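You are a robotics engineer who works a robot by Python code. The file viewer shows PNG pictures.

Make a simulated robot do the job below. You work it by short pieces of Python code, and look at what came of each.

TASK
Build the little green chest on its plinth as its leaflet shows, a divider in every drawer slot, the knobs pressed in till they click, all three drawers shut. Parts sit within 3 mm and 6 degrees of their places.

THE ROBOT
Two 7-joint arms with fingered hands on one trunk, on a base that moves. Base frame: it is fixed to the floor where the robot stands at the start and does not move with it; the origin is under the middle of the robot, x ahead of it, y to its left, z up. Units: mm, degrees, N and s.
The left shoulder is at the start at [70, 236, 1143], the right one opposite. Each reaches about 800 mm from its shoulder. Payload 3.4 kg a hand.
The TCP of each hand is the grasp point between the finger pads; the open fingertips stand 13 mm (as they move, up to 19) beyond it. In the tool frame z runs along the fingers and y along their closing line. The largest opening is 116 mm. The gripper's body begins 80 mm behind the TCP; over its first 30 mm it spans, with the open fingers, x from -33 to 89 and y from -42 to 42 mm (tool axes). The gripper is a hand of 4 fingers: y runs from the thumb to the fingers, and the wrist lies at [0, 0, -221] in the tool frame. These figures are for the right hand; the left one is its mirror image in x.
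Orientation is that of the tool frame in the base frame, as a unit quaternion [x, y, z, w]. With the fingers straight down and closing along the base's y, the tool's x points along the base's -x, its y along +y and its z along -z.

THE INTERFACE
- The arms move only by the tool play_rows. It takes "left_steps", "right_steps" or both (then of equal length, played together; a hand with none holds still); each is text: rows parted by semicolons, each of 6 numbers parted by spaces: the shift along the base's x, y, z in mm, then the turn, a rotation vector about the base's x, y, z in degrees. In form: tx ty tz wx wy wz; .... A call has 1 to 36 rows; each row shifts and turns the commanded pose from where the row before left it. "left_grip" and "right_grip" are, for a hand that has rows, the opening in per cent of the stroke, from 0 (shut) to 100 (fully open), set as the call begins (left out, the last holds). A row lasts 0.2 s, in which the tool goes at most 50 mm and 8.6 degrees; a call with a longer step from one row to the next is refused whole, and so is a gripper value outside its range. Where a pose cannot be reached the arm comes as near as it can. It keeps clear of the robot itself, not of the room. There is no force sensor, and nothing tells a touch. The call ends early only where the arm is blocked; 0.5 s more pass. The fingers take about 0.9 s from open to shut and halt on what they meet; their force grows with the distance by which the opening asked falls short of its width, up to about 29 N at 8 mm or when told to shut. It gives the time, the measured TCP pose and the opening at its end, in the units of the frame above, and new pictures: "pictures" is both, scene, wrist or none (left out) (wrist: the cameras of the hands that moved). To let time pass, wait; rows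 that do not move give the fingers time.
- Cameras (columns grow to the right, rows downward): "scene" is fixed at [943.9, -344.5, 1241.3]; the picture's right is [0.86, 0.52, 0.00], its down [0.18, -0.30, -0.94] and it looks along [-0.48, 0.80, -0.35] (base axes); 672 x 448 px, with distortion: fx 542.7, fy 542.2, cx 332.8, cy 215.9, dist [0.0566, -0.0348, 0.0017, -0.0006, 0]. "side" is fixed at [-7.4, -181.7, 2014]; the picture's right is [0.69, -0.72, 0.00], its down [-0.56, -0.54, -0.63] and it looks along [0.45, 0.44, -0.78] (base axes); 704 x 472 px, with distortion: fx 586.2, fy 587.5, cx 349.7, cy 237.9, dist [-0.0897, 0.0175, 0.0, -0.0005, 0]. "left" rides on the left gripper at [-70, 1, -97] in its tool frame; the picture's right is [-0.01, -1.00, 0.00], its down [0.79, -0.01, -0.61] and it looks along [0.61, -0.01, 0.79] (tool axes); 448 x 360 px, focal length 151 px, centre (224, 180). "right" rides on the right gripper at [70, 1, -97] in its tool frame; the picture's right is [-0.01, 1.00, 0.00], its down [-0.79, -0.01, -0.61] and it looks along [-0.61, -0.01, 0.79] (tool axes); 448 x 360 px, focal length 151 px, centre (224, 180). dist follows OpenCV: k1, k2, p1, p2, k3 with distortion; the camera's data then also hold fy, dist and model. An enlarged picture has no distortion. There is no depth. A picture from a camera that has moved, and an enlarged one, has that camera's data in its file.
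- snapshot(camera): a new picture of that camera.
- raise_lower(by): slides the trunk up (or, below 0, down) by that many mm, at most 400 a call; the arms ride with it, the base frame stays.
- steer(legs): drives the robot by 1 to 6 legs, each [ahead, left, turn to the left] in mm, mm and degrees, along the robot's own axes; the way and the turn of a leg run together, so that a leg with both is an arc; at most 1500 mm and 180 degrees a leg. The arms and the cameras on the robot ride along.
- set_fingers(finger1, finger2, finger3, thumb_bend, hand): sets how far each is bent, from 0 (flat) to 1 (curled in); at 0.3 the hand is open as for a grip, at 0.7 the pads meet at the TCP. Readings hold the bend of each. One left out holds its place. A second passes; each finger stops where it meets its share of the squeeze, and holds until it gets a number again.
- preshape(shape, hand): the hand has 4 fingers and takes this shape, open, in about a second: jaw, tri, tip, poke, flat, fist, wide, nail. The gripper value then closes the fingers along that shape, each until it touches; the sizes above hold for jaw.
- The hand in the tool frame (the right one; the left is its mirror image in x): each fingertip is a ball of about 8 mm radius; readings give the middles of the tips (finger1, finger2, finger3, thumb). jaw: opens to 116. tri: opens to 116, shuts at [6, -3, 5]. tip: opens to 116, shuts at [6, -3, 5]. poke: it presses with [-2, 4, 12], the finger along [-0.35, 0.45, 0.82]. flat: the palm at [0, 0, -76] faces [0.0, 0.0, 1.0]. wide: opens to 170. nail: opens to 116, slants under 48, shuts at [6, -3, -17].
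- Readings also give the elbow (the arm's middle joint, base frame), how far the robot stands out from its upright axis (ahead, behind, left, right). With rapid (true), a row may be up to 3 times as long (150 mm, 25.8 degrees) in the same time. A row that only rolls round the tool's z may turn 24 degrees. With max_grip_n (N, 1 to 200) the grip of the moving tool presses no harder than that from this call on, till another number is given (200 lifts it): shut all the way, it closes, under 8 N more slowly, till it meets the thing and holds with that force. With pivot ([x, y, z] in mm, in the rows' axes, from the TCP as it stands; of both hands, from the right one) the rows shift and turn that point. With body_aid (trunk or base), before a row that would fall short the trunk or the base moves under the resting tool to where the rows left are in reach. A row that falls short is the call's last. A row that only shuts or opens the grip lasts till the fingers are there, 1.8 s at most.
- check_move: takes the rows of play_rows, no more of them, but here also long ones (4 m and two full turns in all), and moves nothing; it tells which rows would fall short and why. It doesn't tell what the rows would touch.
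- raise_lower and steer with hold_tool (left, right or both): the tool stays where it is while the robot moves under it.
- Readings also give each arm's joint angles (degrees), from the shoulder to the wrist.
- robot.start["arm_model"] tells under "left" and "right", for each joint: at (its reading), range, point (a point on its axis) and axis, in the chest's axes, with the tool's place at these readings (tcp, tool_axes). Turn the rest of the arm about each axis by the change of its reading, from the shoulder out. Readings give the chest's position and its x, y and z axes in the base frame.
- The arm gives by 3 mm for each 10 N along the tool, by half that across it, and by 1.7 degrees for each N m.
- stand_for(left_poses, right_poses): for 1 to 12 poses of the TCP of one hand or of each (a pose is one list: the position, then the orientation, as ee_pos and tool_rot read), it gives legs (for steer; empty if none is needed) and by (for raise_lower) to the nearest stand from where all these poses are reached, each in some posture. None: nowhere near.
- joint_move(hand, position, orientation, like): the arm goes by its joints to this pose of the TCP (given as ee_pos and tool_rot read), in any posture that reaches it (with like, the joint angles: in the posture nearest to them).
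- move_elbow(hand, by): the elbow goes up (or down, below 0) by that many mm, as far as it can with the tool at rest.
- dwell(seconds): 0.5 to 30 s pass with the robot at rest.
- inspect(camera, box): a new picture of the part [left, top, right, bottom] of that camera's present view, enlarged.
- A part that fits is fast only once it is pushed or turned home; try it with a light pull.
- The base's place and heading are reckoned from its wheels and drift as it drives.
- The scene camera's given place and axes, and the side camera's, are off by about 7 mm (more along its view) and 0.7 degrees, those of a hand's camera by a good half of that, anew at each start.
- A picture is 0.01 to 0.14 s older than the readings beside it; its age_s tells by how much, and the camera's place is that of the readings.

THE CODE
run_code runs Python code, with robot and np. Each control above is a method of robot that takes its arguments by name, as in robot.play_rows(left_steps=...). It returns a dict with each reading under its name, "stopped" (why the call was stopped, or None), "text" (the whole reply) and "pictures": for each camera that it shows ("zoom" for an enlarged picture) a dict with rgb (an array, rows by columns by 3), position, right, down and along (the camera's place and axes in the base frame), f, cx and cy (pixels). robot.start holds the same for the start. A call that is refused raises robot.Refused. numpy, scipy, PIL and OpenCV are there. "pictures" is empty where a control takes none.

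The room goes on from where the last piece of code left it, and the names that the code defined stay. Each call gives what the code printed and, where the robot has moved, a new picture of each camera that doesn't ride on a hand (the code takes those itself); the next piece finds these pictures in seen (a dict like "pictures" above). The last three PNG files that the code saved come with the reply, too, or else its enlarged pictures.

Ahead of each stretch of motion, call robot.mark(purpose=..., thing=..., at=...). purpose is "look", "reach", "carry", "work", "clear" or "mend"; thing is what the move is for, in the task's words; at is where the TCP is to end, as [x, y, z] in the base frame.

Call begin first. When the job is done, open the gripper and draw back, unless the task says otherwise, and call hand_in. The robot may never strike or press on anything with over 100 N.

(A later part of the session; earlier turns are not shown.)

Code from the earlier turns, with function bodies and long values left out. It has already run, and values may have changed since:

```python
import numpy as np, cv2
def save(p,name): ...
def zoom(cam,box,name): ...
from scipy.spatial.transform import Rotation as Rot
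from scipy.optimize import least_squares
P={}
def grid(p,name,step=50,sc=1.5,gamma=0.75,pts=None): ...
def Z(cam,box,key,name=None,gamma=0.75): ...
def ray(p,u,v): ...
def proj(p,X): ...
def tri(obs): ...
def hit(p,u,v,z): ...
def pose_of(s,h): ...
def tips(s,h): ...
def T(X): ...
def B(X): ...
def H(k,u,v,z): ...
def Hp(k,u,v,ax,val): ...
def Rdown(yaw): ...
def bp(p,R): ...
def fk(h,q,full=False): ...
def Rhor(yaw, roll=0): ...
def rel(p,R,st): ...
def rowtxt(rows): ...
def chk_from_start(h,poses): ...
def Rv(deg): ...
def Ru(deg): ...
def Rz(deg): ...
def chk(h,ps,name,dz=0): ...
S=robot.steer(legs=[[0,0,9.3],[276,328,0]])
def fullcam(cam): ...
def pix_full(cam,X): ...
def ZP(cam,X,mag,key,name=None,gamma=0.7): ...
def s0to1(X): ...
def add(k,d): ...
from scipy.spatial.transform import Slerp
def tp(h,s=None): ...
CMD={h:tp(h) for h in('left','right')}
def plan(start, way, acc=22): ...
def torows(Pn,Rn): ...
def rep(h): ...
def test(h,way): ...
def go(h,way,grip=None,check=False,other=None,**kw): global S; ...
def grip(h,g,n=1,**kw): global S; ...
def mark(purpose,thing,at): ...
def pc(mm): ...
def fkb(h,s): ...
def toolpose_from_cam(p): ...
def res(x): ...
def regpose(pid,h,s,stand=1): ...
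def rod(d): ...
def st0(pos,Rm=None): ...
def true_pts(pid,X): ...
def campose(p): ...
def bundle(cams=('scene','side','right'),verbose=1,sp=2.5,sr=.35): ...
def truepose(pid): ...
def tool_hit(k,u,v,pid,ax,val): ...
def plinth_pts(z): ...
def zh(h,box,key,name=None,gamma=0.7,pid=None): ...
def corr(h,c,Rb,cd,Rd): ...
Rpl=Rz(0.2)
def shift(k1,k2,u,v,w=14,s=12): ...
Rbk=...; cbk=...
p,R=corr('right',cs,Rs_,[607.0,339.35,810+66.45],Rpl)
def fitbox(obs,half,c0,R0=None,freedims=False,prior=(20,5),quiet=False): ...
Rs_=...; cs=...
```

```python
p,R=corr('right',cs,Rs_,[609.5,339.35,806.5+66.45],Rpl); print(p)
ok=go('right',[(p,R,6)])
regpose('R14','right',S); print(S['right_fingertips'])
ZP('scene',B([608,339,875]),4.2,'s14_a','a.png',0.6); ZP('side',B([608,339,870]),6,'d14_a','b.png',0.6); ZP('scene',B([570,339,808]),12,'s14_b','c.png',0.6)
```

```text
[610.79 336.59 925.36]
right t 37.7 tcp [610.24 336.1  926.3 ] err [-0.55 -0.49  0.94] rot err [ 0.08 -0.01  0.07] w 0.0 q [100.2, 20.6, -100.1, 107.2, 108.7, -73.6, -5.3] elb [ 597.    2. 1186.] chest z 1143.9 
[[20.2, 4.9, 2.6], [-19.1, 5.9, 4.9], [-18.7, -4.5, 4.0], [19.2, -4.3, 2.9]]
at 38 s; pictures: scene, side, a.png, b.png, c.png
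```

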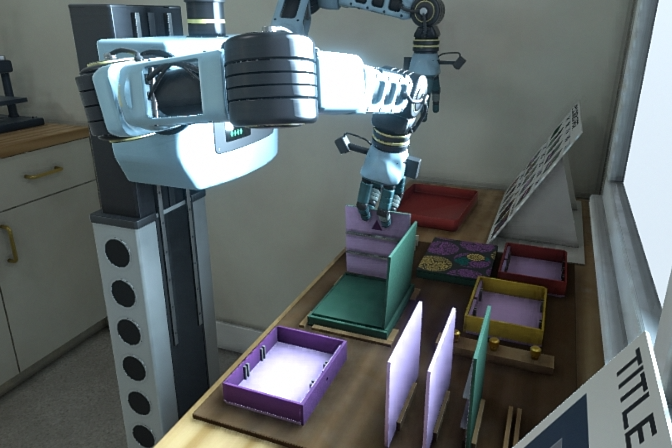

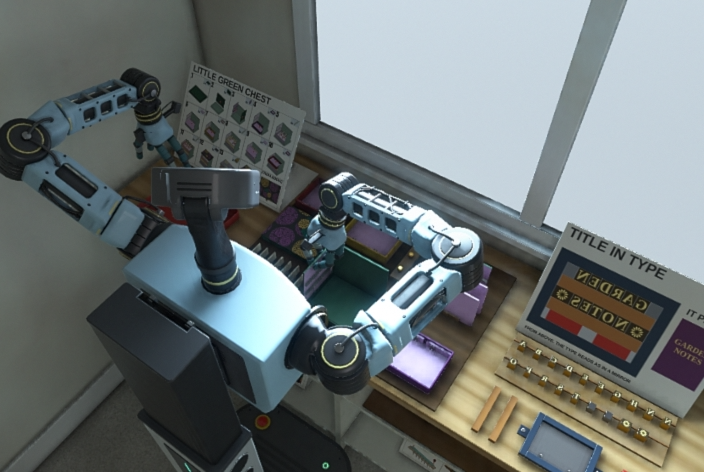

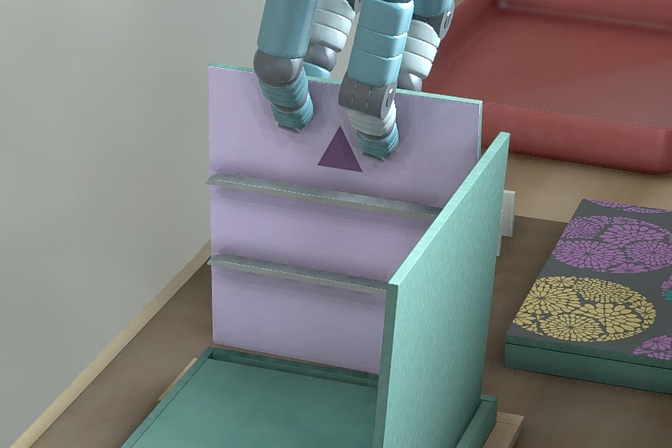

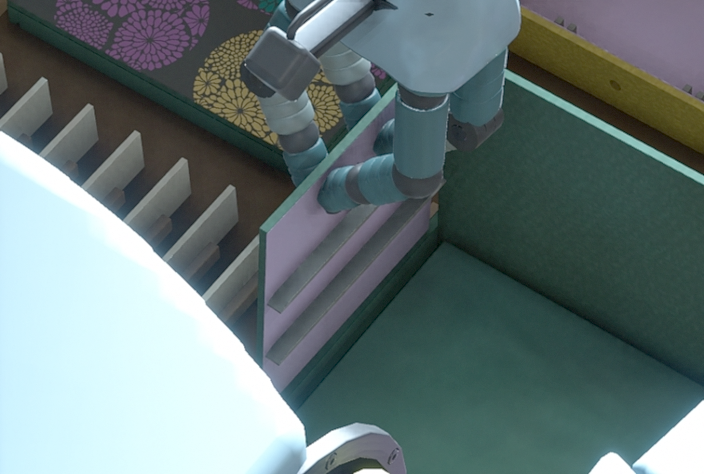

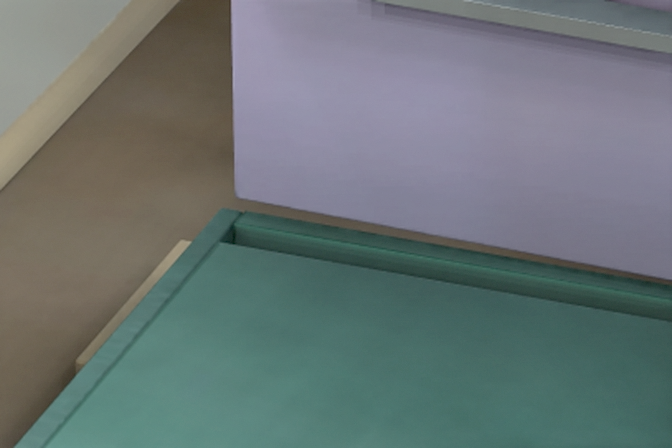

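```python
cs,Rs_,hs=fitbox([('s14_a',208,67,(-1,-1,1)),('s14_a',478,103,(1,-1,1)),('s14_b',235,197,(-1,-1,-1)),('s14_b',672,281,(None,-1,-1)),('d14_a',266,233,(-1,-1,1)),('d14_a',259,229,(-1,1,1)),('d14_a',395,93,(None,-1,1)),('d14_a',279,397,(None,-1,-1)),('d14_a',431,227,(1,-1,-1))],(57.7,2,66.45),np.array([607,340,877.]),prior=(30,20))
print([cs+Rs_.apply([s*57.7,0,t*66.45]) for s in(-1,1) for t in (-1,1)])
print('panel in hand',np.degrees((Rdown(0)*CMD['right'][1].inv()*Rs_).as_rotvec()),'hand',np.degrees((CMD['right'][1]*Rdown(0).inv()).as_rotvec()))
```

```text
centre [608.62 341.83 872.64] rot [ 4.09  0.48 -0.59] dims [115.4   4.  132.9] res [[0, -2], [0, 0], [0, 1], [1, 0], [0, 0], [-1, -1], [-2, 0], [0, 0], [-1, 3]]
[array([550.39, 347.15, 806.87]), array([551.46, 337.65, 939.42]), array([665.78, 346.  , 805.85]), array([666.85, 336.51, 938.41])]
panel in hand [-4.14 -9.99  1.51] hand [ 8.27 10.51 -1.75]
at 38 s; pictures: none, as the robot has not moved
```

```python
ZP('side',B([666,342,830]),16,'d14_c','a.png',0.5); zh('right',[168,40,280,240],'r14_a','b.png',0.5,pid='R14'); ZP('scene',B([666,340,900]),10,'s14_c','c.png',0.6)
for X in ([667.6,341.8,803.6],[669.5,341.8,840],[665.8,344,805.9],[666.2,341,849]): print(X,proj('d14_c',B(X)))
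```

```text
[667.6, 341.8, 803.6] [359.64 324.03]
[669.5, 341.8, 840] [362.59 188.58]
[665.8, 344, 805.9] [342.75 317.18]
[666.2, 341, 849] [354.11 171.39]
at 38 s; pictures: a.png, b.png, c.png
```

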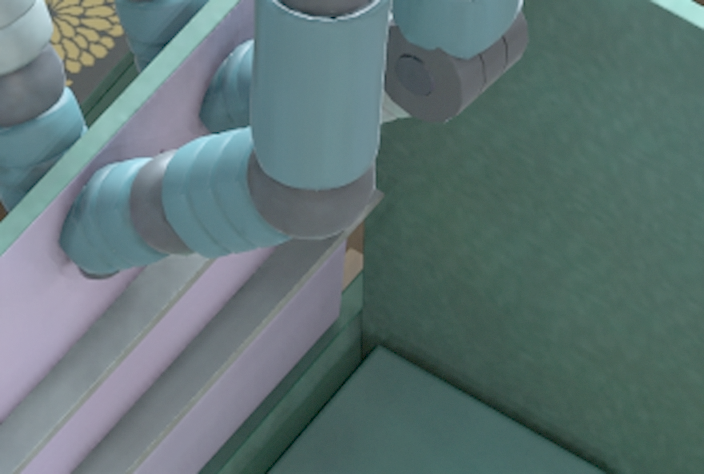

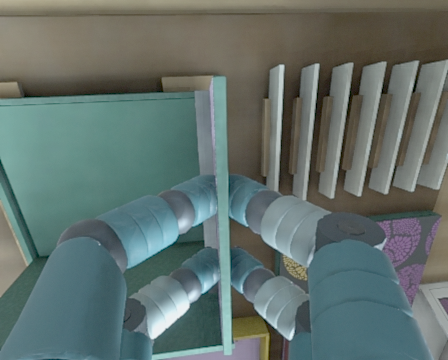

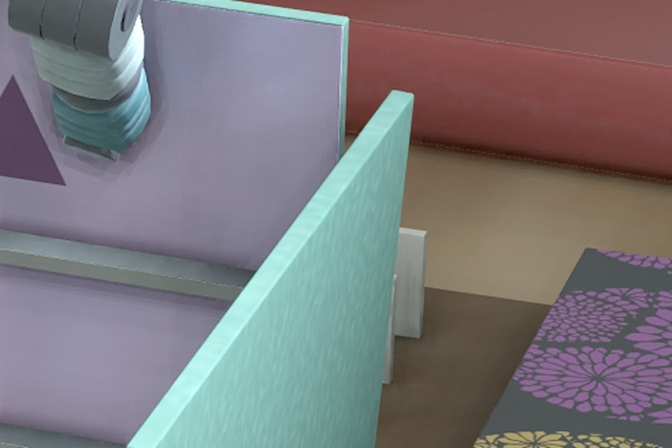

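```python
p,R=CMD['right']
R2=Rot.from_rotvec(np.radians([-6.5,-0.4,0.8]))*R
go('right',[(p+[0.6,0.8,0],R2,7)])
regpose('R15','right',S); print(S['right_fingertips'])
ZP('scene',B([608,339,875]),4.2,'s15_a','a.png',0.6); ZP('side',B([608,339,870]),6,'d15_a','b.png',0.6); ZP('scene',B([570,339,808]),12,'s15_b','c.png',0.6)
```

```text
right t 39.2 tcp [610.76 337.43 927.4 ] err [-0.63  0.04  2.04] rot err [-0.11 -0.04 -0.06] w 0.0 q [101.7, 14.8, -100.9, 102.8, 109.6, -78.9, -3.9] elb [ 600.   31. 1195.] chest z 1143.9 
[[18.8, 3.6, 2.2], [-18.8, 3.8, 3.6], [-18.9, -5.9, 4.6], [19.6, -5.6, 4.2]]
at 39 s; pictures: scene, side, a.png, b.png, c.png
```

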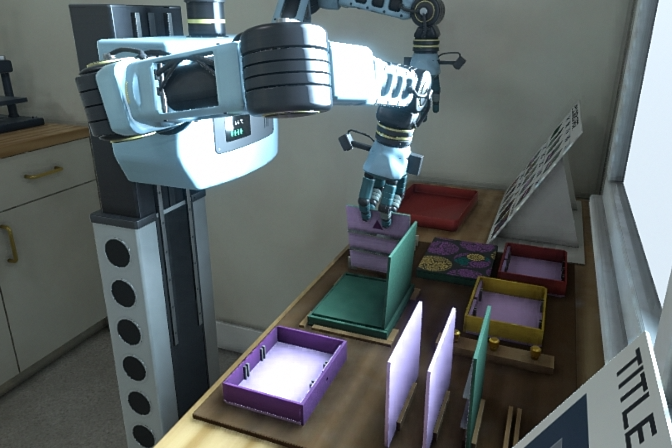

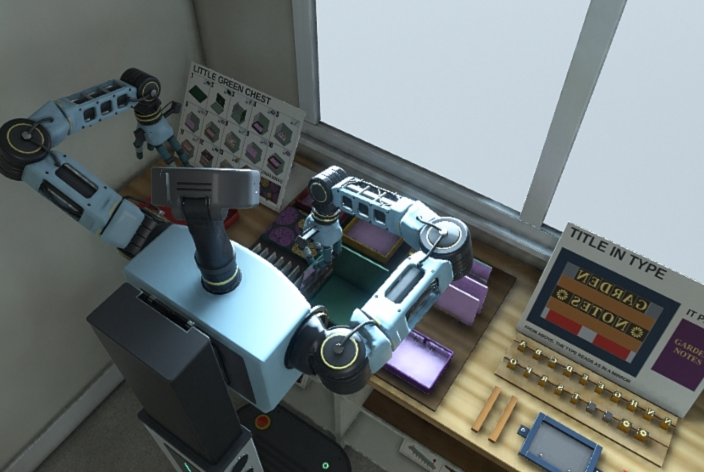

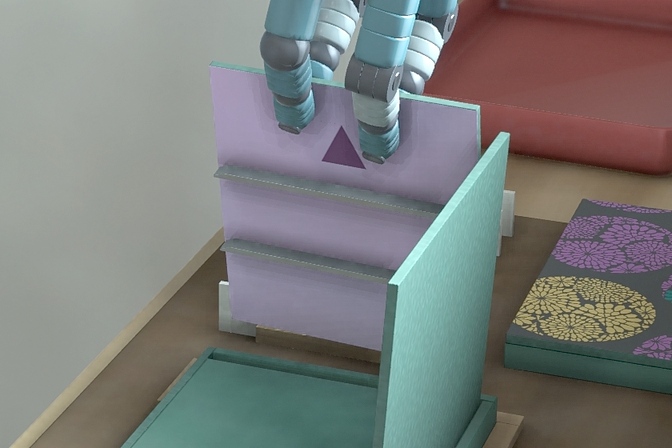

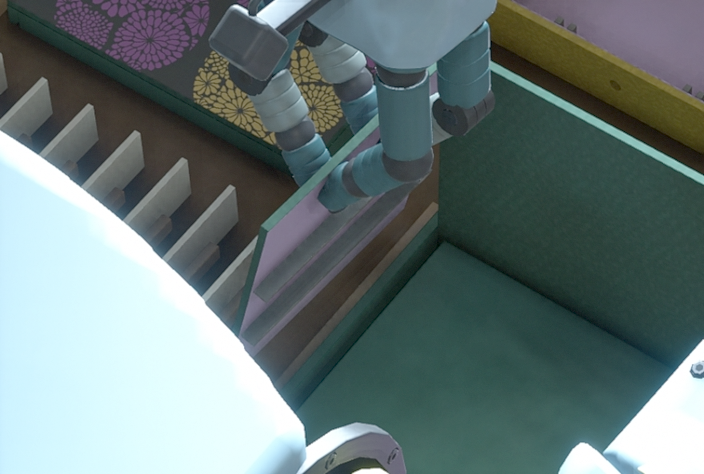

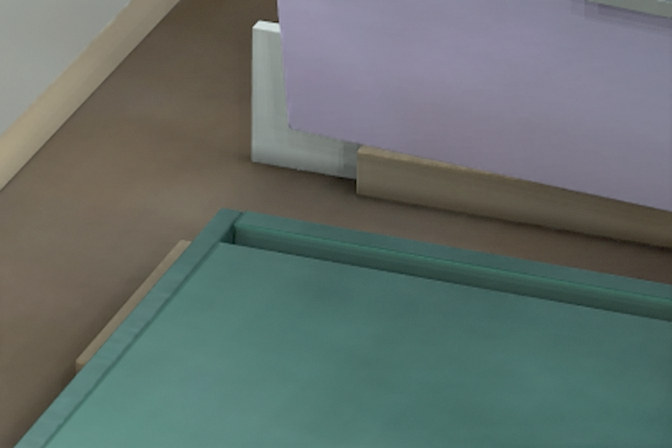

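```python
mark('mend','left side panel, swung in the grip',CMD['right'][0])
grip('right',0,n=3,max_grip_n=8)
regpose('R16','right',S)
ZP('scene',B([608,339,875]),4.2,'s16_a','a.png',0.6); ZP('side',B([608,339,870]),6,'d16_a','b.png',0.6); zh('right',[168,40,280,240],'r16_a','c.png',0.5,pid='R16')
```

```text
right t 40.4 tcp [610.48 337.58 926.4 ] err [-0.91  0.19  1.04] rot err [-0.34 -0.14  0.08] w 0.0 q [101.8, 14.7, -100.9, 102.9, 109.5, -79.0, -3.8] elb [ 598.   35. 1193.] chest z 1143.9 
tips [[18.8, 3.6, 2.2], [-18.8, 5.2, 2.5], [-18.8, -6.5, 4.8], [18.7, -6.8, 6.2]] bend [0.72, 0.72, 0.7, 0.7]
at 40 s; pictures: scene, side, a.png, b.png, c.png
```

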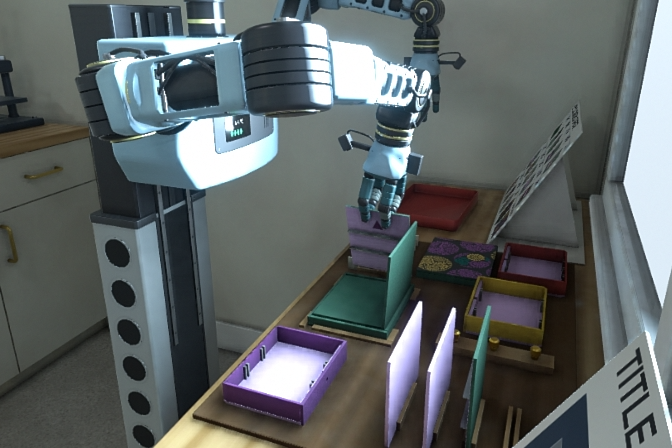

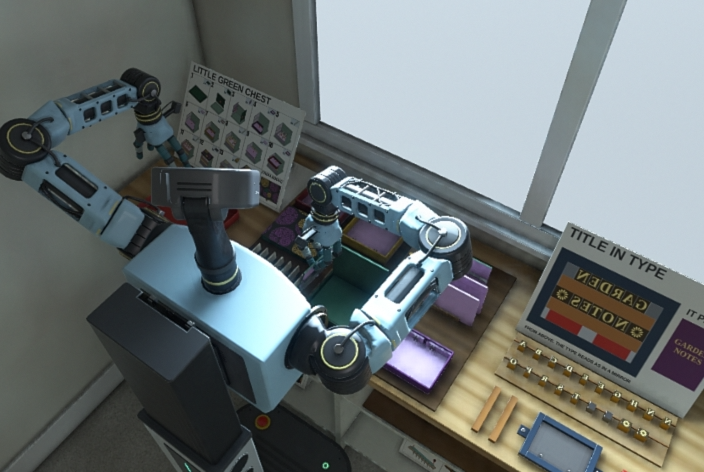

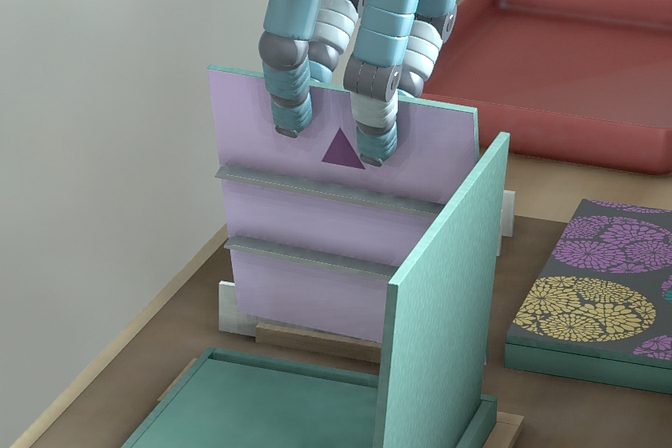

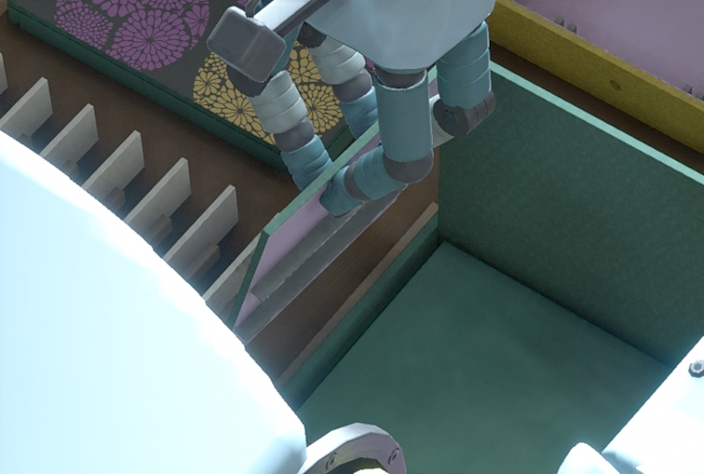

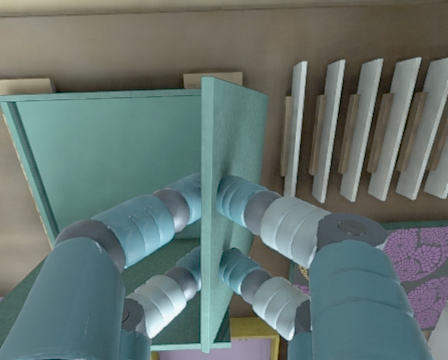

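```python
zh('right',[186,115,262,205],'r16_b','a.png',0.6,pid='R16')
tr=tips(S,'right')
for X in tr: print(proj('r16_b',X), 8*P['r16_b']['f']/np.linalg.norm(X-P['r16_b']['position']))
cs,Rs_,hs=fitbox([('s16_a',207,69,(-1,-1,1)),('s16_a',474,112,(1,-1,1)),('s16_a',238,313,(-1,-1,-1)),('s16_a',384,342,(None,-1,-1)),('d16_a',269,236,(-1,-1,1)),('d16_a',262,231,(-1,1,1)),('d16_a',232,330,(-1,-1,None))],(57.7,2,66.45),np.array([607,350,877.]),prior=(30,20))
print([cs+Rs_.apply([s*57.7,0,t*66.45]) for s in(-1,1) for t in (-1,1)])
```

```text
[225.12 131.66] 42.408770780436974
[232.8  288.99] 35.69810925242902
[180.22 282.29] 35.179175104233366
[169.57 122.81] 40.98042075322879
centre [609.57 352.12 873.89] rot [16.33  0.18 -3.03] dims [115.4   4.  132.9] res [[0, 0], [0, 0], [0, -1], [0, 0], [0, 1], [-1, -1], [0, 0]]
[array([552.25, 373.78, 810.72]), array([551.66, 336.43, 938.26]), array([667.49, 367.81, 809.51]), array([666.9 , 330.46, 937.05])]
at 40 s; pictures: a.png
```

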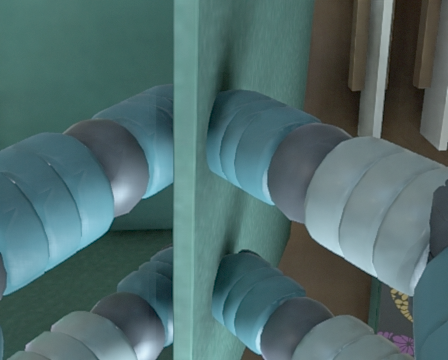

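```python
p,R=CMD['right']
go('right',[(p+[-4,-2,0],R,6,2),(p+[-4,-34,0],R,10)])
S=robot.set_fingers(finger1=0.70,finger2=0.70,finger3=0.70,thumb_bend=0.70,hand='right'); rep('right'); print(S['right_fingertips'],S['right_bend'])
regpose('R17','right',S)
ZP('scene',B([608,320,875]),4.2,'s17_a','a.png',0.6); ZP('side',B([608,320,870]),6,'d17_a','b.png',0.6); zh('right',[168,40,280,240],'r17_a','c.png',0.5,pid='R17')
```

```text
right t 41.8 tcp [607.89 304.46 927.7 ] err [0.51 1.07 2.34] rot err [-0.19  0.31 -0.04] w 0.0 q [101.9, 21.6, -101.1, 108.8, 109.0, -79.5, -4.6] elb [ 595.    2. 1190.] chest z 1143.9 
right t 43.2 tcp [607.43 304.13 926.4 ] err [0.05 0.74 1.04] rot err [-0.19  0.31 -0.04] w 0.5 q [101.9, 21.7, -101.2, 108.8, 108.9, -79.5, -4.7] elb [ 595.    2. 1190.] chest z 1143.9 
[[19.5, 7.9, 3.4], [-18.6, 6.9, 4.5], [-18.2, -9.1, 4.5], [19.7, -7.8, 5.2]] [0.7, 0.7, 0.69, 0.7]
at 43 s; pictures: scene, side, a.png, b.png, c.png
```

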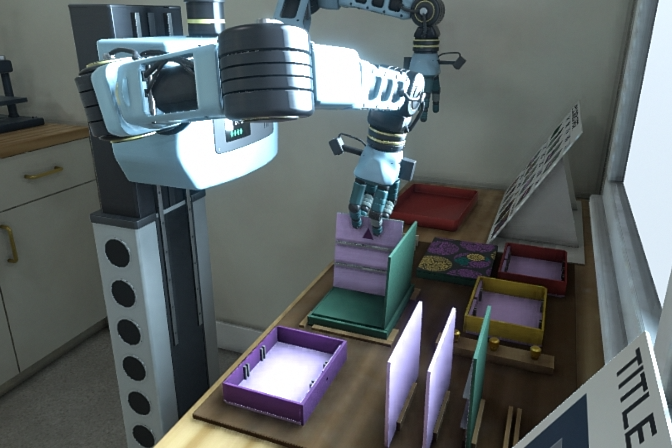

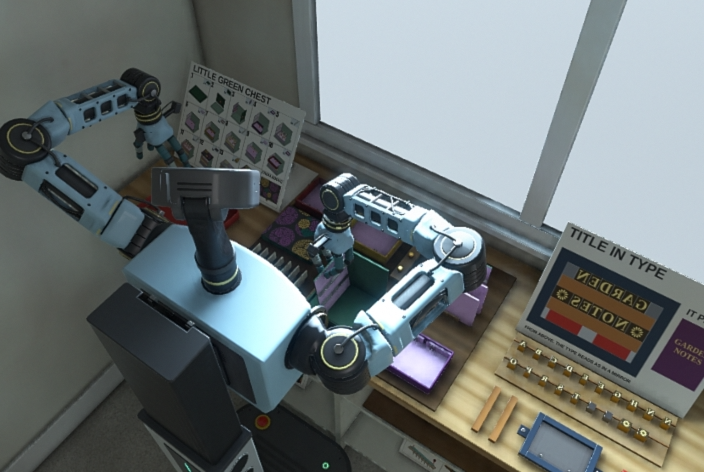

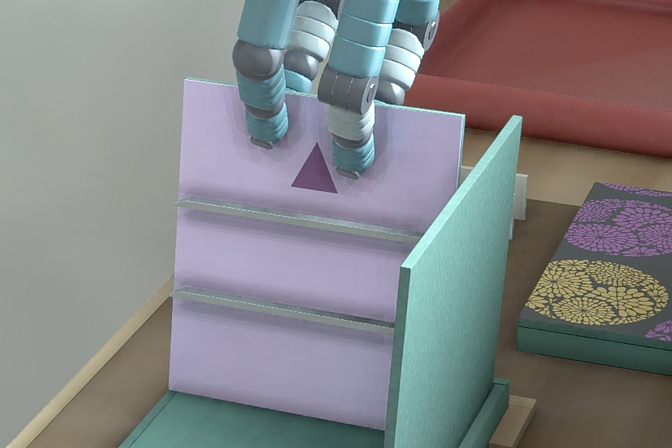

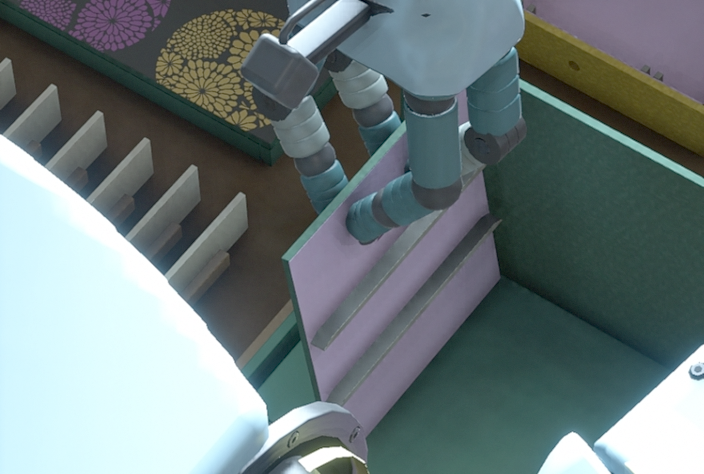

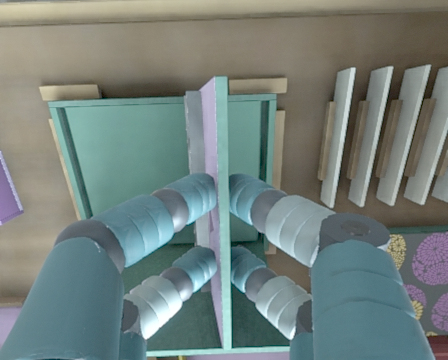

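```python
cs,Rs_,hs=fitbox([('s17_a',184,82,(-1,-1,1)),('s17_a',462,118,(1,-1,1)),('s17_a',169,390,(-1,-1,-1)),('s17_a',385,430,(None,-1,-1)),('d17_a',289,262,(-1,-1,1)),('d17_a',282,258,(-1,1,1)),('d17_a',500,276,(1,-1,-1)),('d17_a',367,437,(None,-1,-1)),('d17_a',321,400,(-1,-1,None))],(57.7,2,66.45),np.array([607,305,872.]),prior=(30,20))
print([cs+Rs_.apply([s*57.7,0,t*66.45]) for s in(-1,1) for t in (-1,1)])
print('hand',np.degrees((CMD['right'][1]*Rdown(0).inv()).as_rotvec()))
```

```text
centre [605.93 296.92 869.39] rot [-7.89 -0.06 -0.14] dims [115.4   4.  132.9] res [[1, -2], [0, -1], [1, 0], [-1, 0], [1, 1], [-1, 0], [-1, 2], [1, 0], [-1, 0]]
[array([548.29, 287.93, 803.5 ]), array([548.16, 306.17, 935.14]), array([663.69, 287.66, 803.65]), array([663.56, 305.9 , 935.29])]
hand [ 1.72 10.04 -1.52]
at 43 s; pictures: none, as the robot has not moved
```

```python
mark('carry','left side panel',[609,339,915])
p0,R0=CMD['right']
p,R=corr('right',cs,Rs_,[608.8,339.35,806.5+66.45],Rpl); print(p)
ok=go('right',[(p0+[0,1,4],R0,5,2),(p,R,10)])
regpose('R18','right',S); print(S['right_fingertips'])
ZP('scene',B([608,339,875]),4.2,'s18_a','a.png',0.6); ZP('side',B([608,339,870]),6,'d18_a','b.png',0.6); ZP('scene',B([570,339,808]),12,'s18_b','c.png',0.6)
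```

```text
[610.32 338.09 929.27]
right t 45.0 tcp [609.65 338.73 930.7 ] err [-0.67  0.64  1.43] rot err [-0.18  0.07  0.22] w 0.0 q [99.9, 21.2, -99.4, 107.8, 108.3, -73.2, -6.4] elb [ 597.    5. 1185.] chest z 1144.4 
[[19.1, 6.4, 4.4], [-18.9, 6.5, 3.8], [-18.5, -8.9, 5.6], [19.7, -7.8, 5.2]]
at 45 s; pictures: scene, side, a.png, b.png, c.png
```

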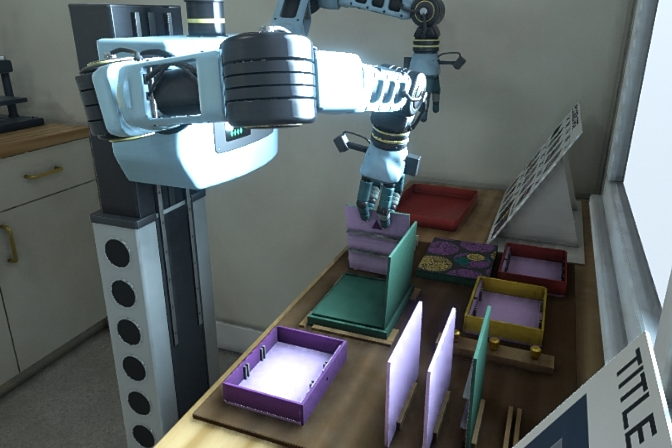

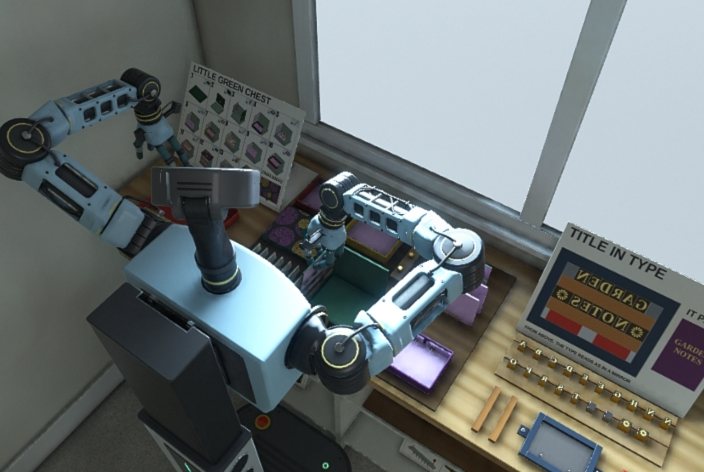

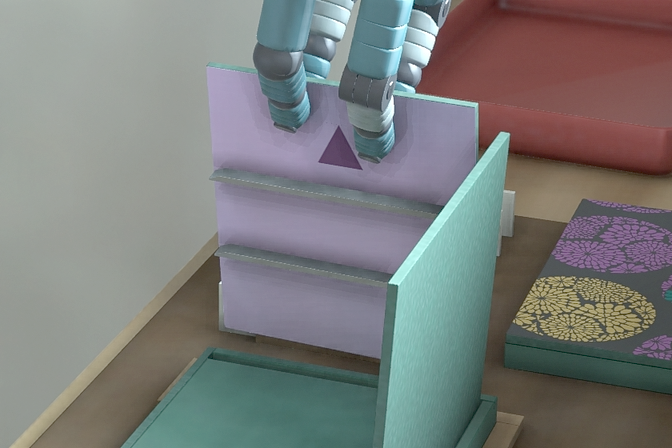

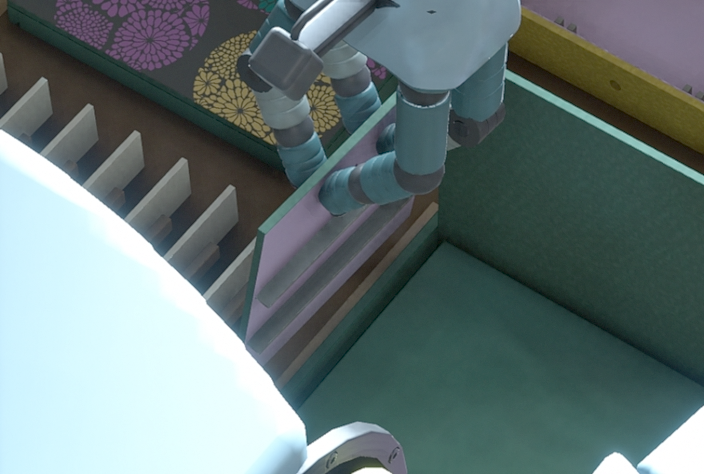

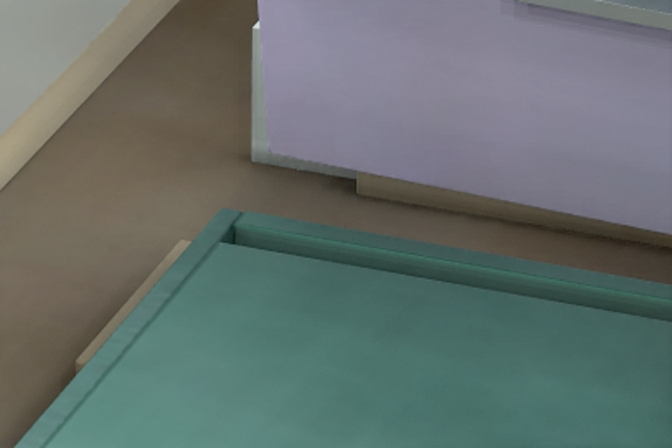

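```python
cs,Rs_,hs=fitbox([('s18_a',207,67,(-1,-1,1)),('s18_a',474,105,(1,-1,1)),('s18_b',271,151,(-1,-1,-1)),('s18_b',672,234,(None,-1,-1)),('d18_a',265,234,(-1,-1,1)),('d18_a',258,230,(-1,1,1)),('d18_a',408,217,(1,-1,-1)),('d18_a',262,364,(None,-1,-1)),('d18_a',248,338,(-1,-1,None))],(57.7,2,66.45),np.array([607,345,872.]),prior=(30,20))
print([cs+Rs_.apply([s*57.7,0,t*66.45]) for s in(-1,1) for t in (-1,1)])
print('hand',np.degrees((CMD['right'][1]*Rdown(0).inv()).as_rotvec()))
p,R=corr('right',cs,Rs_,[608.8,339.35,807+66.45],Rpl); print(p)
ok=go('right',[(p,R,8)])
regpose('R19','right',S); print(S['right_fingertips'])
ZP('scene',B([608,339,875]),4.2,'s19_a','a.png',0.6); ZP('side',B([608,339,870]),6,'d19_a','b.png',0.6); ZP('scene',B([570,339,808]),12,'s19_b','c.png',0.6)
```

```text
centre [608.46 347.5  872.96] rot [10.6   0.42 -2.49] dims [115.4   4.  132.9] res [[0, -1], [0, 3], [0, 0], [1, 0], [1, 1], [-1, -1], [0, -1], [-2, 0], [2, 0]]
[array([550.6 , 362.18, 808.29]), array([551.03, 337.73, 938.92]), array([665.89, 357.28, 806.99]), array([666.32, 332.82, 937.62])]
hand [ 9.56 10.22 -0.49]
[610.42 340.54 930.54]
right t 46.9 tcp [611.23 340.3  933.4 ] err [ 0.8  -0.25  2.86] rot err [-0.22  0.    0.38] w 0.0 q [102.2, 11.7, -100.4, 100.0, 110.4, -82.5, -6.3] elb [ 601.   47. 1198.] chest z 1146.0 
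[[19.1, 6.4, 4.4], [-19.3, 5.8, 3.8], [-18.5, -8.9, 5.6], [19.7, -7.8, 5.2]]
at 47 s; pictures: scene, side, a.png, b.png, c.png
```

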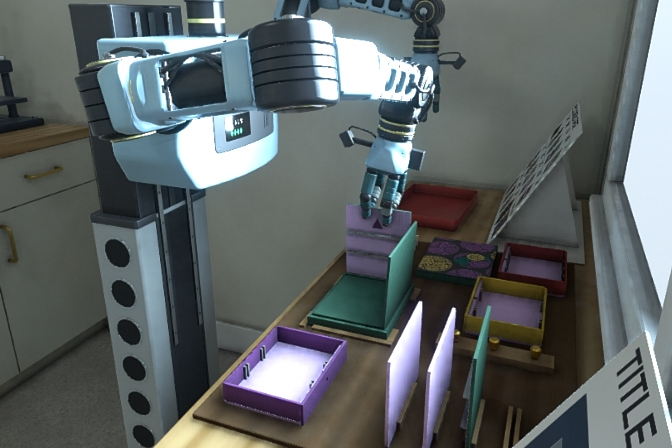

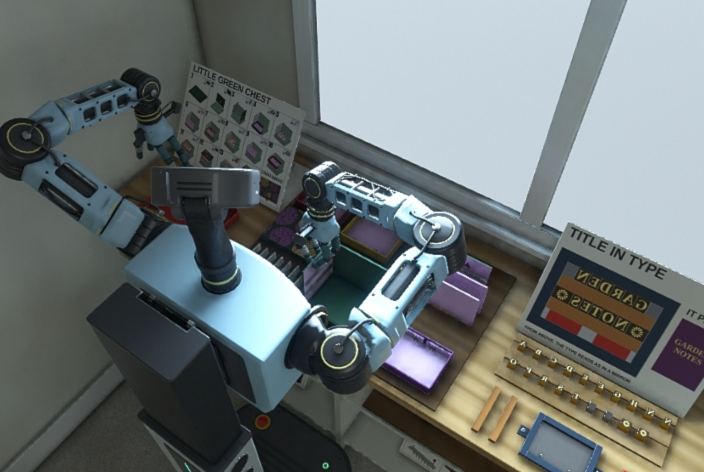

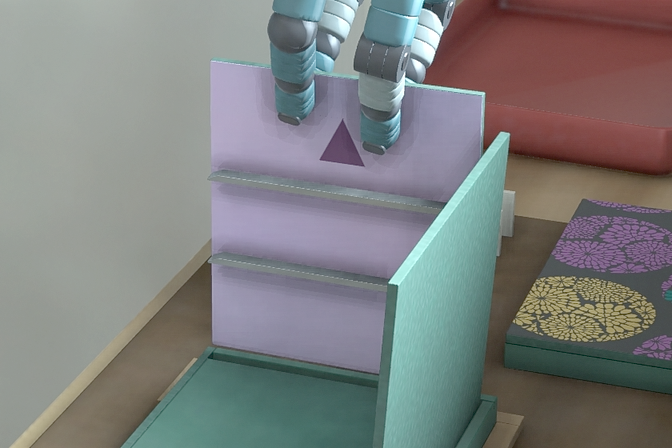

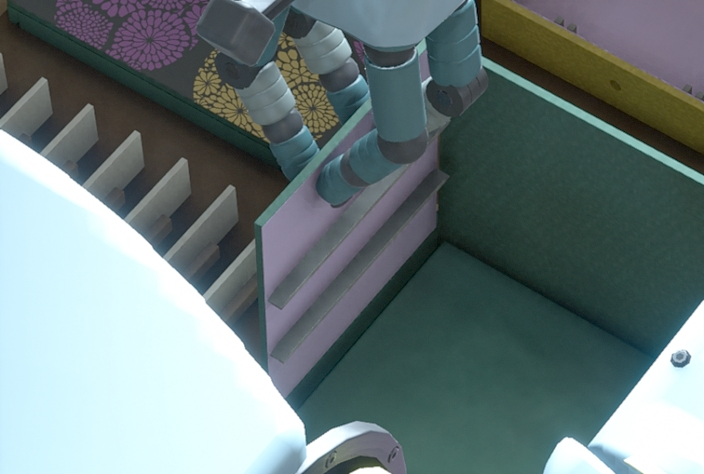

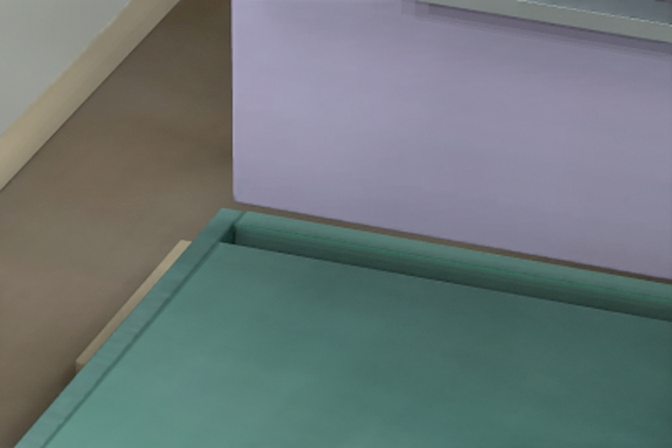

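```python
cs,Rs_,hs=fitbox([('s19_a',211,62,(-1,-1,1)),('s19_a',481,94,(1,-1,1)),('s19_b',233,199,(-1,-1,-1)),('s19_b',672,278,(None,-1,-1)),('d19_a',262,226,(-1,-1,1)),('d19_a',255,222,(-1,1,1)),('d19_a',437,227,(1,-1,-1)),('d19_a',283,401,(None,-1,-1)),('d19_a',269,380,(-1,-1,None))],(57.7,2,66.45),np.array([609,340,874.]),prior=(30,20))
print([cs+Rs_.apply([s*57.7,0,t*66.45]) for s in(-1,1) for t in (-1,1)])
for n,u,v in [('floor FL',221,242),('floor L',672,320),('wall in front',238,223),('wall out front',244,212),('strip out',222,209),('wall out',672,284)]: print(n,H('s19_b',u,v,803.65))
print('side cam: floor BL',H('d19_a',443,241,803.65),'floor L',H('d19_a',298,413,803.65))
```

```text
centre [609.32 341.55 874.57] rot [ 1.72  0.21 -0.25] dims [115.4   4.  132.9] res [[0, -3], [0, 1], [1, 0], [0, 0], [0, 1], [-1, 0], [-1, 1], [-1, 0], [-1, 0]]
[array([551.38, 343.78, 808.37]), array([551.86, 339.8 , 941.21]), array([666.78, 343.29, 807.93]), array([667.26, 339.31, 940.77])]
floor FL [551.53 336.04 803.65]
floor L [623.27 336.62 803.65]
wall in front [551.62 343.07 803.65]
wall out front [551.12 346.96 803.65]
strip out [547.59 346.69 803.65]
wall out [619.74 347.89 803.65]
side cam: floor BL [665.23 336.81 803.65] floor L [560.41 335.4  803.65]
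at 47 s; pictures: none, as the robot has not moved
```

```python
p,R=corr('right',cs,Rs_,[609.8,339.3,806+66.45],Rpl); print(p)
ok=go('right',[(p,R,5,0.5),(p+[0,0,-7],R,3)])
regpose('R20','right',S); print(S['right_fingertips'])
ZP('scene',B([608,339,875]),4.2,'s20_a','a.png',0.6); ZP('side',B([608,339,870]),6,'d20_a','b.png',0.6); ZP('scene',B([570,339,808]),12,'s20_b','c.png',0.6)
```

```text
[610.69 339.98 928.42]
right t 48.2 tcp [610.92 339.03 923.5 ] err [ 0.23 -0.95  2.08] rot err [ 0.13 -0.01  0.29] w 0.0 q [101.6, 10.3, -101.4, 99.1, 109.4, -82.9, -6.3] elb [ 605.   54. 1193.] chest z 1146.0 
[[19.1, 6.4, 4.4], [-19.3, 5.8, 3.8], [-18.5, -8.9, 5.6], [19.7, -7.8, 5.2]]
at 48 s; pictures: scene, side, a.png, b.png, c.png
```

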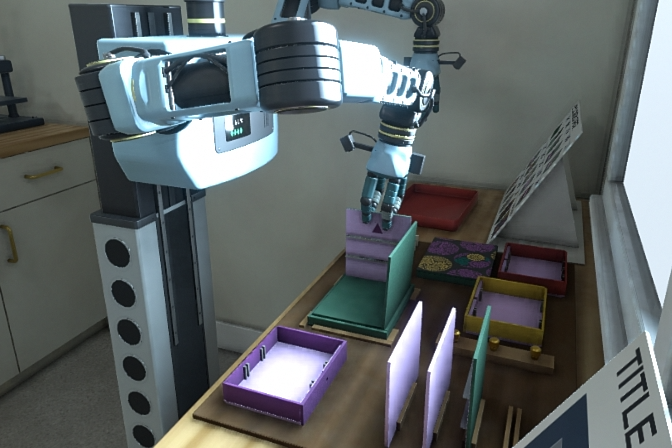

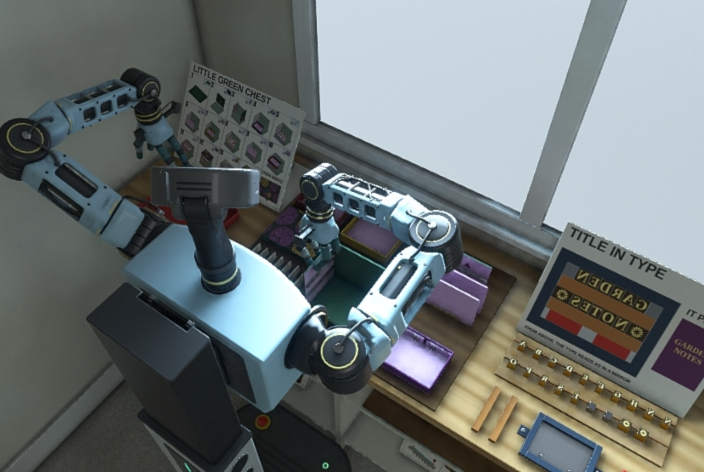

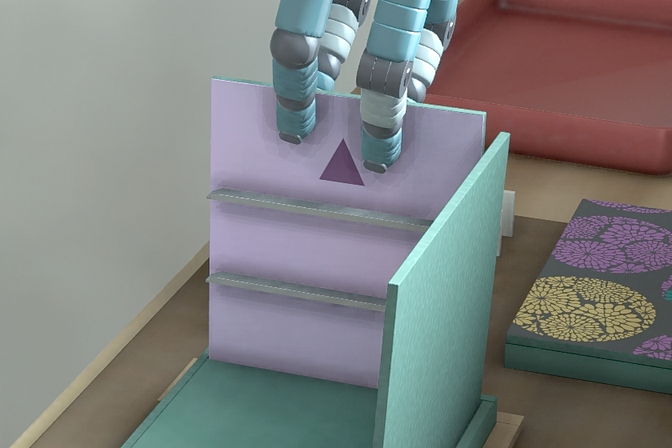

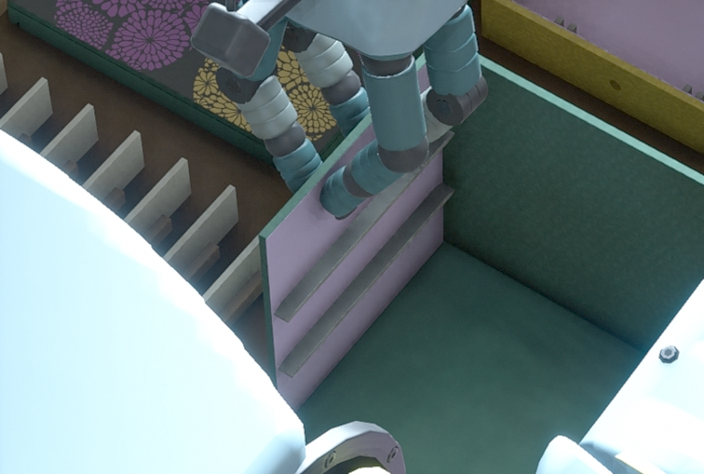

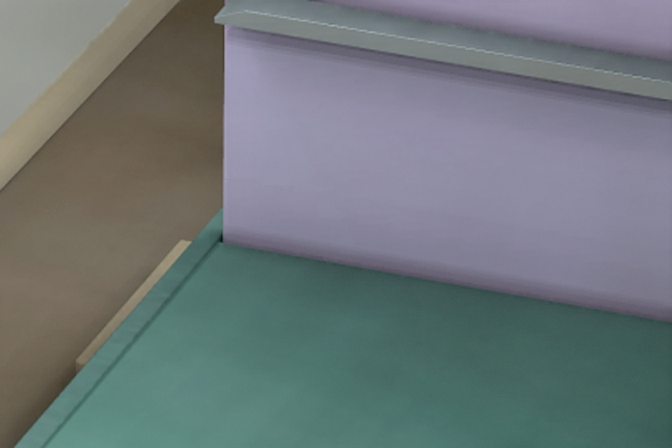

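```python
print(Hp('s20_a',212,79,1,337.6),Hp('s20_a',482,114,1,337.6))
p,R=CMD['right']; mark('work','left side panel',p+[0,0,-10])
ok=go('right',[(p+[0,0,-10.5],R,4)]); print(S['right_fingertips'])
ZP('scene',B([608,339,875]),4.2,'s21_a','a.png',0.6); ZP('side',B([608,339,870]),6,'d21_a','b.png',0.6)
print(proj('s21_a',B([552,337.6,924.6])),proj('s21_a',B([667.4,337.6,924.6])))
```

```text
[552.52 337.6  932.56] [667.81 337.6  932.6 ]
right t 49.0 tcp [609.73 339.83 914.1 ] err [-0.96 -0.15  3.18] rot err [ 0.02 -0.    0.42] w 0.0 q [100.7, 10.2, -102.0, 99.1, 108.5, -82.1, -6.2] elb [ 603.   56. 1188.] chest z 1145.8 
[[19.1, 6.4, 4.4], [-19.3, 5.8, 3.8], [-18.5, -8.9, 5.6], [19.7, -7.8, 5.2]]
[210.8  96.8] [480.14 132.62]
at 49 s; pictures: scene, side, a.png, b.png
```

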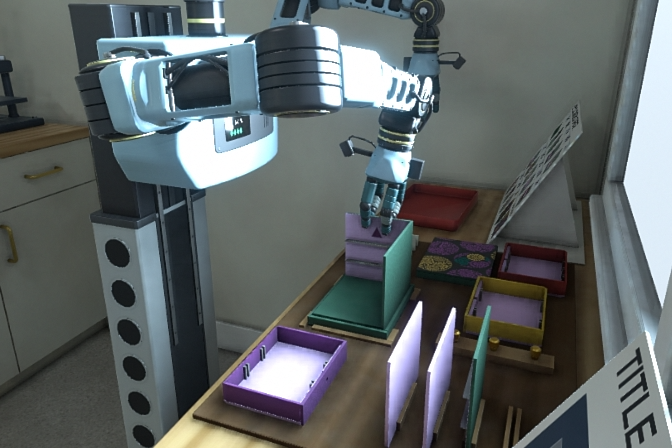

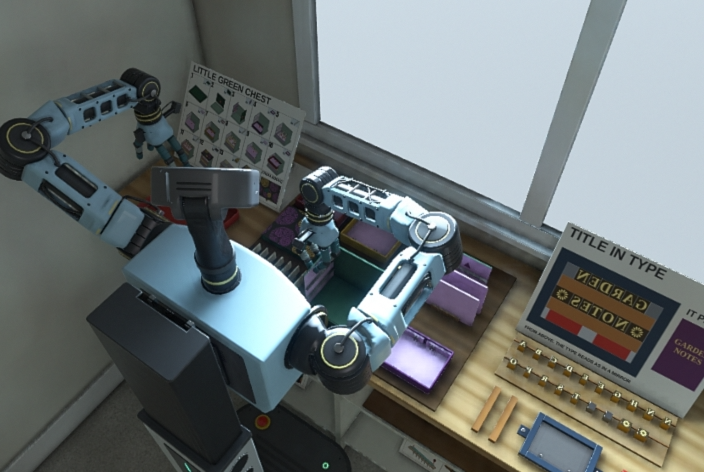

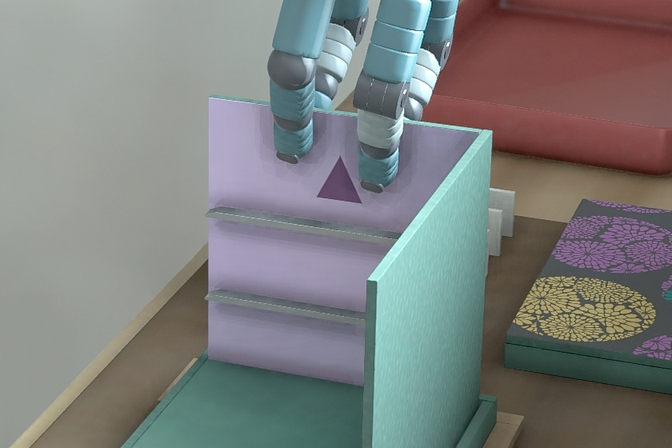

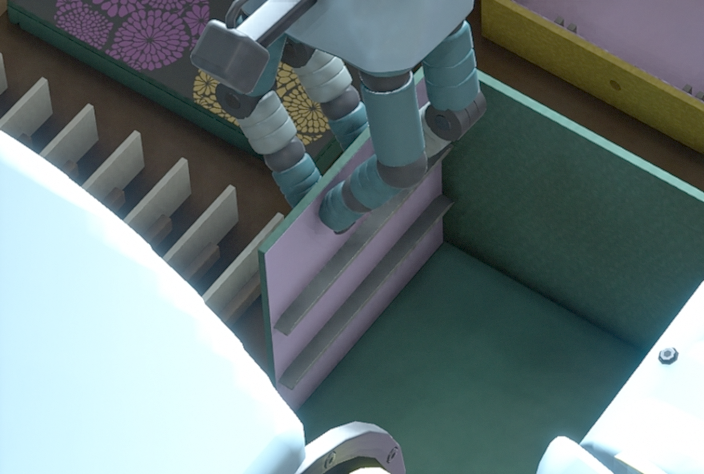

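```python
print(Hp('s21_a',367,280,1,186),Hp('s21_a',378,282,1,186))
OBS={'mat':([497,-60,700],[950,620,786.5]),'table':([482,-900,750],[985,1100,780]),'plinth':([547.5,178.7,786],[677.5,347.5,803.7]),
'back':([666.8,186,792],[671.3,342,924.6]),'sideL':([551.7,337.4,792],[667.2,341.6,924.6]),'runL1':([551.7,330,833],[667,338,836]),'runL2':([551.7,330,871],[667,338,874.5]),
'side1':([823.8,-8.3,786],[828,107,919.7]),'side1run':([816.5,-8.3,826],[824,107,869]),'shelf1':([737.3,-24,786],[741.5,122.5,900]),'shelf2':([780,-24,786],[784.3,122.5,900]),
'purple':([523.5,-25,786],[637,119.5,816.3]),'yellow':([779,251.5,786],[892.5,396.3,816.3]),'red':([808.6,424.3,786],[922,570,816.3]),'lid':([664,408,786],[794,578,803.3]),
'knobs':([760,194,786],[897,213,815]),'leaflet':([730,640,780],[950,1050,1050]),'type':([760,-700,780],[960,-120,1050])}
for i in range(7): OBS['dv%d'%i]=([533.4,396.7+26.06*i,786],[633.6,400.6+26.06*i,811.1])
def hand_spheres(h,w):
    a=np.clip(w/116,0,1.5); sp=[]
    tip=np.array([w/2+8,5]); dj=np.array([np.interp(w,[0,23,116,170],[20.5,29.5,65,88]),np.interp(w,[0,23,116],[-11,-12.6,-15])]); kn=np.array([np.interp(w,[0,23,116,170],[40,44.5,60,70]),np.interp(w,[0,23,116],[-37,-39,-45])]); bs=np.array([28,-79.])
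    for sx in(-19,19):
        for sy in(-1,1):
            for q,r in((tip,8.3),((tip+dj)/2,8.6),(dj,8.6),(.67*dj+.33*kn,10),(.33*dj+.67*kn,10),(kn,11),(.67*kn+.33*bs,10.5),(.33*kn+.67*bs,10.5),(bs,10)): sp.append([sx,sy*q[0],q[1],r])
    for x in(-21,0,21):
        for y in(-30,0,30):
            for z in(-88,-105,-120): sp.append([x,y,z,12])
    m=1 if h=='right' else -1
    sp+=[[m*45,0,-104,7],[m*58,0,-104,7],[m*75,0,-104,17],[-m*36,0,-104,11],[0,0,-150,34],[0,0,-180,34],[0,0,-221,52]]
    return np.array(sp,float)
def boxpts(half,n=7):
    g=[np.linspace(-a,a,max(2,min(41,int(2*a/4)+1))) for a in half]; X=np.array(np.meshgrid(*g,indexing='ij')).reshape(3,-1).T
    on=(np.abs(np.abs(X)-half)<1e-6).sum(1)>=2
    return X[on]
def clear(h,way,w,held=None,skip=(),start=None,lim=8):
    """held=(centre,R,half) in table frame at the start pose"""
    st_=start or CMD[h]; Pn,Rn=plan(st_,way); N=len(Pn); ts=np.linspace(0,N-1,(N-1)*8+1)
    Pf=np.stack([np.interp(ts,np.arange(N),Pn[:,j]) for j in range(3)],1); Rf=Slerp(np.arange(N),Rn)(ts).as_matrix()
    sp=hand_spheres(h,w); groups={'hand':(sp[:,:3],sp[:,3])}
    if held is not None:
        L=st_[1].inv().apply(held[0]+held[1].apply(boxpts(np.array(held[2],float)))-st_[0]); groups['held']=(L,np.zeros(len(L)))
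    out=[]
    for g,(L,r) in groups.items():
        W=np.einsum('tij,nj->tni',Rf,L)+Pf[:,None]
        for n,(lo,hi) in OBS.items():
            if n in skip: continue
            q=np.maximum(np.array(lo)-W,W-np.array(hi)); d=np.linalg.norm(np.maximum(q,0),axis=2)+np.minimum(q.max(2),0)-r
            m=d.min(1); i=m.argmin()
            if m[i]<lim: out.append('%s-%s %.1f @%.0f%%'%(g,n,m[i],100*i/(len(m)-1)))
    print(N-1,'rows; close:',out)
p,R=CMD['right']
way=[(p+[0,0,45],R,25,15),([700,230,965],Rdown(-45),48,40),([818,58,958],Rdown(-90),48,25),([827,51,935],Rdown(-90),25,8),([827,51,909],Rdown(-90),15)]
clear('right',way,15)
```

```text
[667.55 186.   924.44] [671.48 186.   924.35]
17 rows; close: ['hand-sideL 4.4 @0%', 'hand-side1 4.0 @94%']
at 49 s; pictures: none, as the robot has not moved
```

```python
mark('clear','left side panel',p+[0,0,45])
grip('right',pc(15),max_grip_n=200)
mark('reach','right side panel',[826,49,909])
ok=go('right',way,check=True)
regpose('R22','right',S)
ZP('scene',B([826,49,915]),6,'s22_a','a.png'); zh('right',[168,20,280,240],'r22_a','b.png',pid='R22'); ZP('scene',B([620,263,865]),3.5,'s22_b','c.png')
```

```text
right t 50.1 tcp [610.69 339.47 911.7 ] err [-0.01 -0.51  0.78] rot err [ 0.02 -0.    0.42] w 15.3 q [100.5, 10.1, -102.2, 99.1, 108.2, -81.9, -6.2] elb [ 602.   56. 1187.] chest z 1144.8 
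tips [[18.8, 14.7, 5.1], [-19.0, 16.1, 3.9], [-18.8, -15.9, 5.1], [18.9, -16.2, 5.2]] bend [0.65, 0.65, 0.64, 0.65]
right t 54.0 tcp [827.15  49.38 911.2 ] err [ 0.15 -1.62  2.2 ] rot err [-0.09 -0.07  0.11] w 14.1 q [104.2, 40.4, -114.7, 75.3, 104.5, -78.2, 31.4] elb [ 556.  -85. 1187.] chest z 1144.5
at 54 s; pictures: scene, side, a.png, b.png, c.png
```

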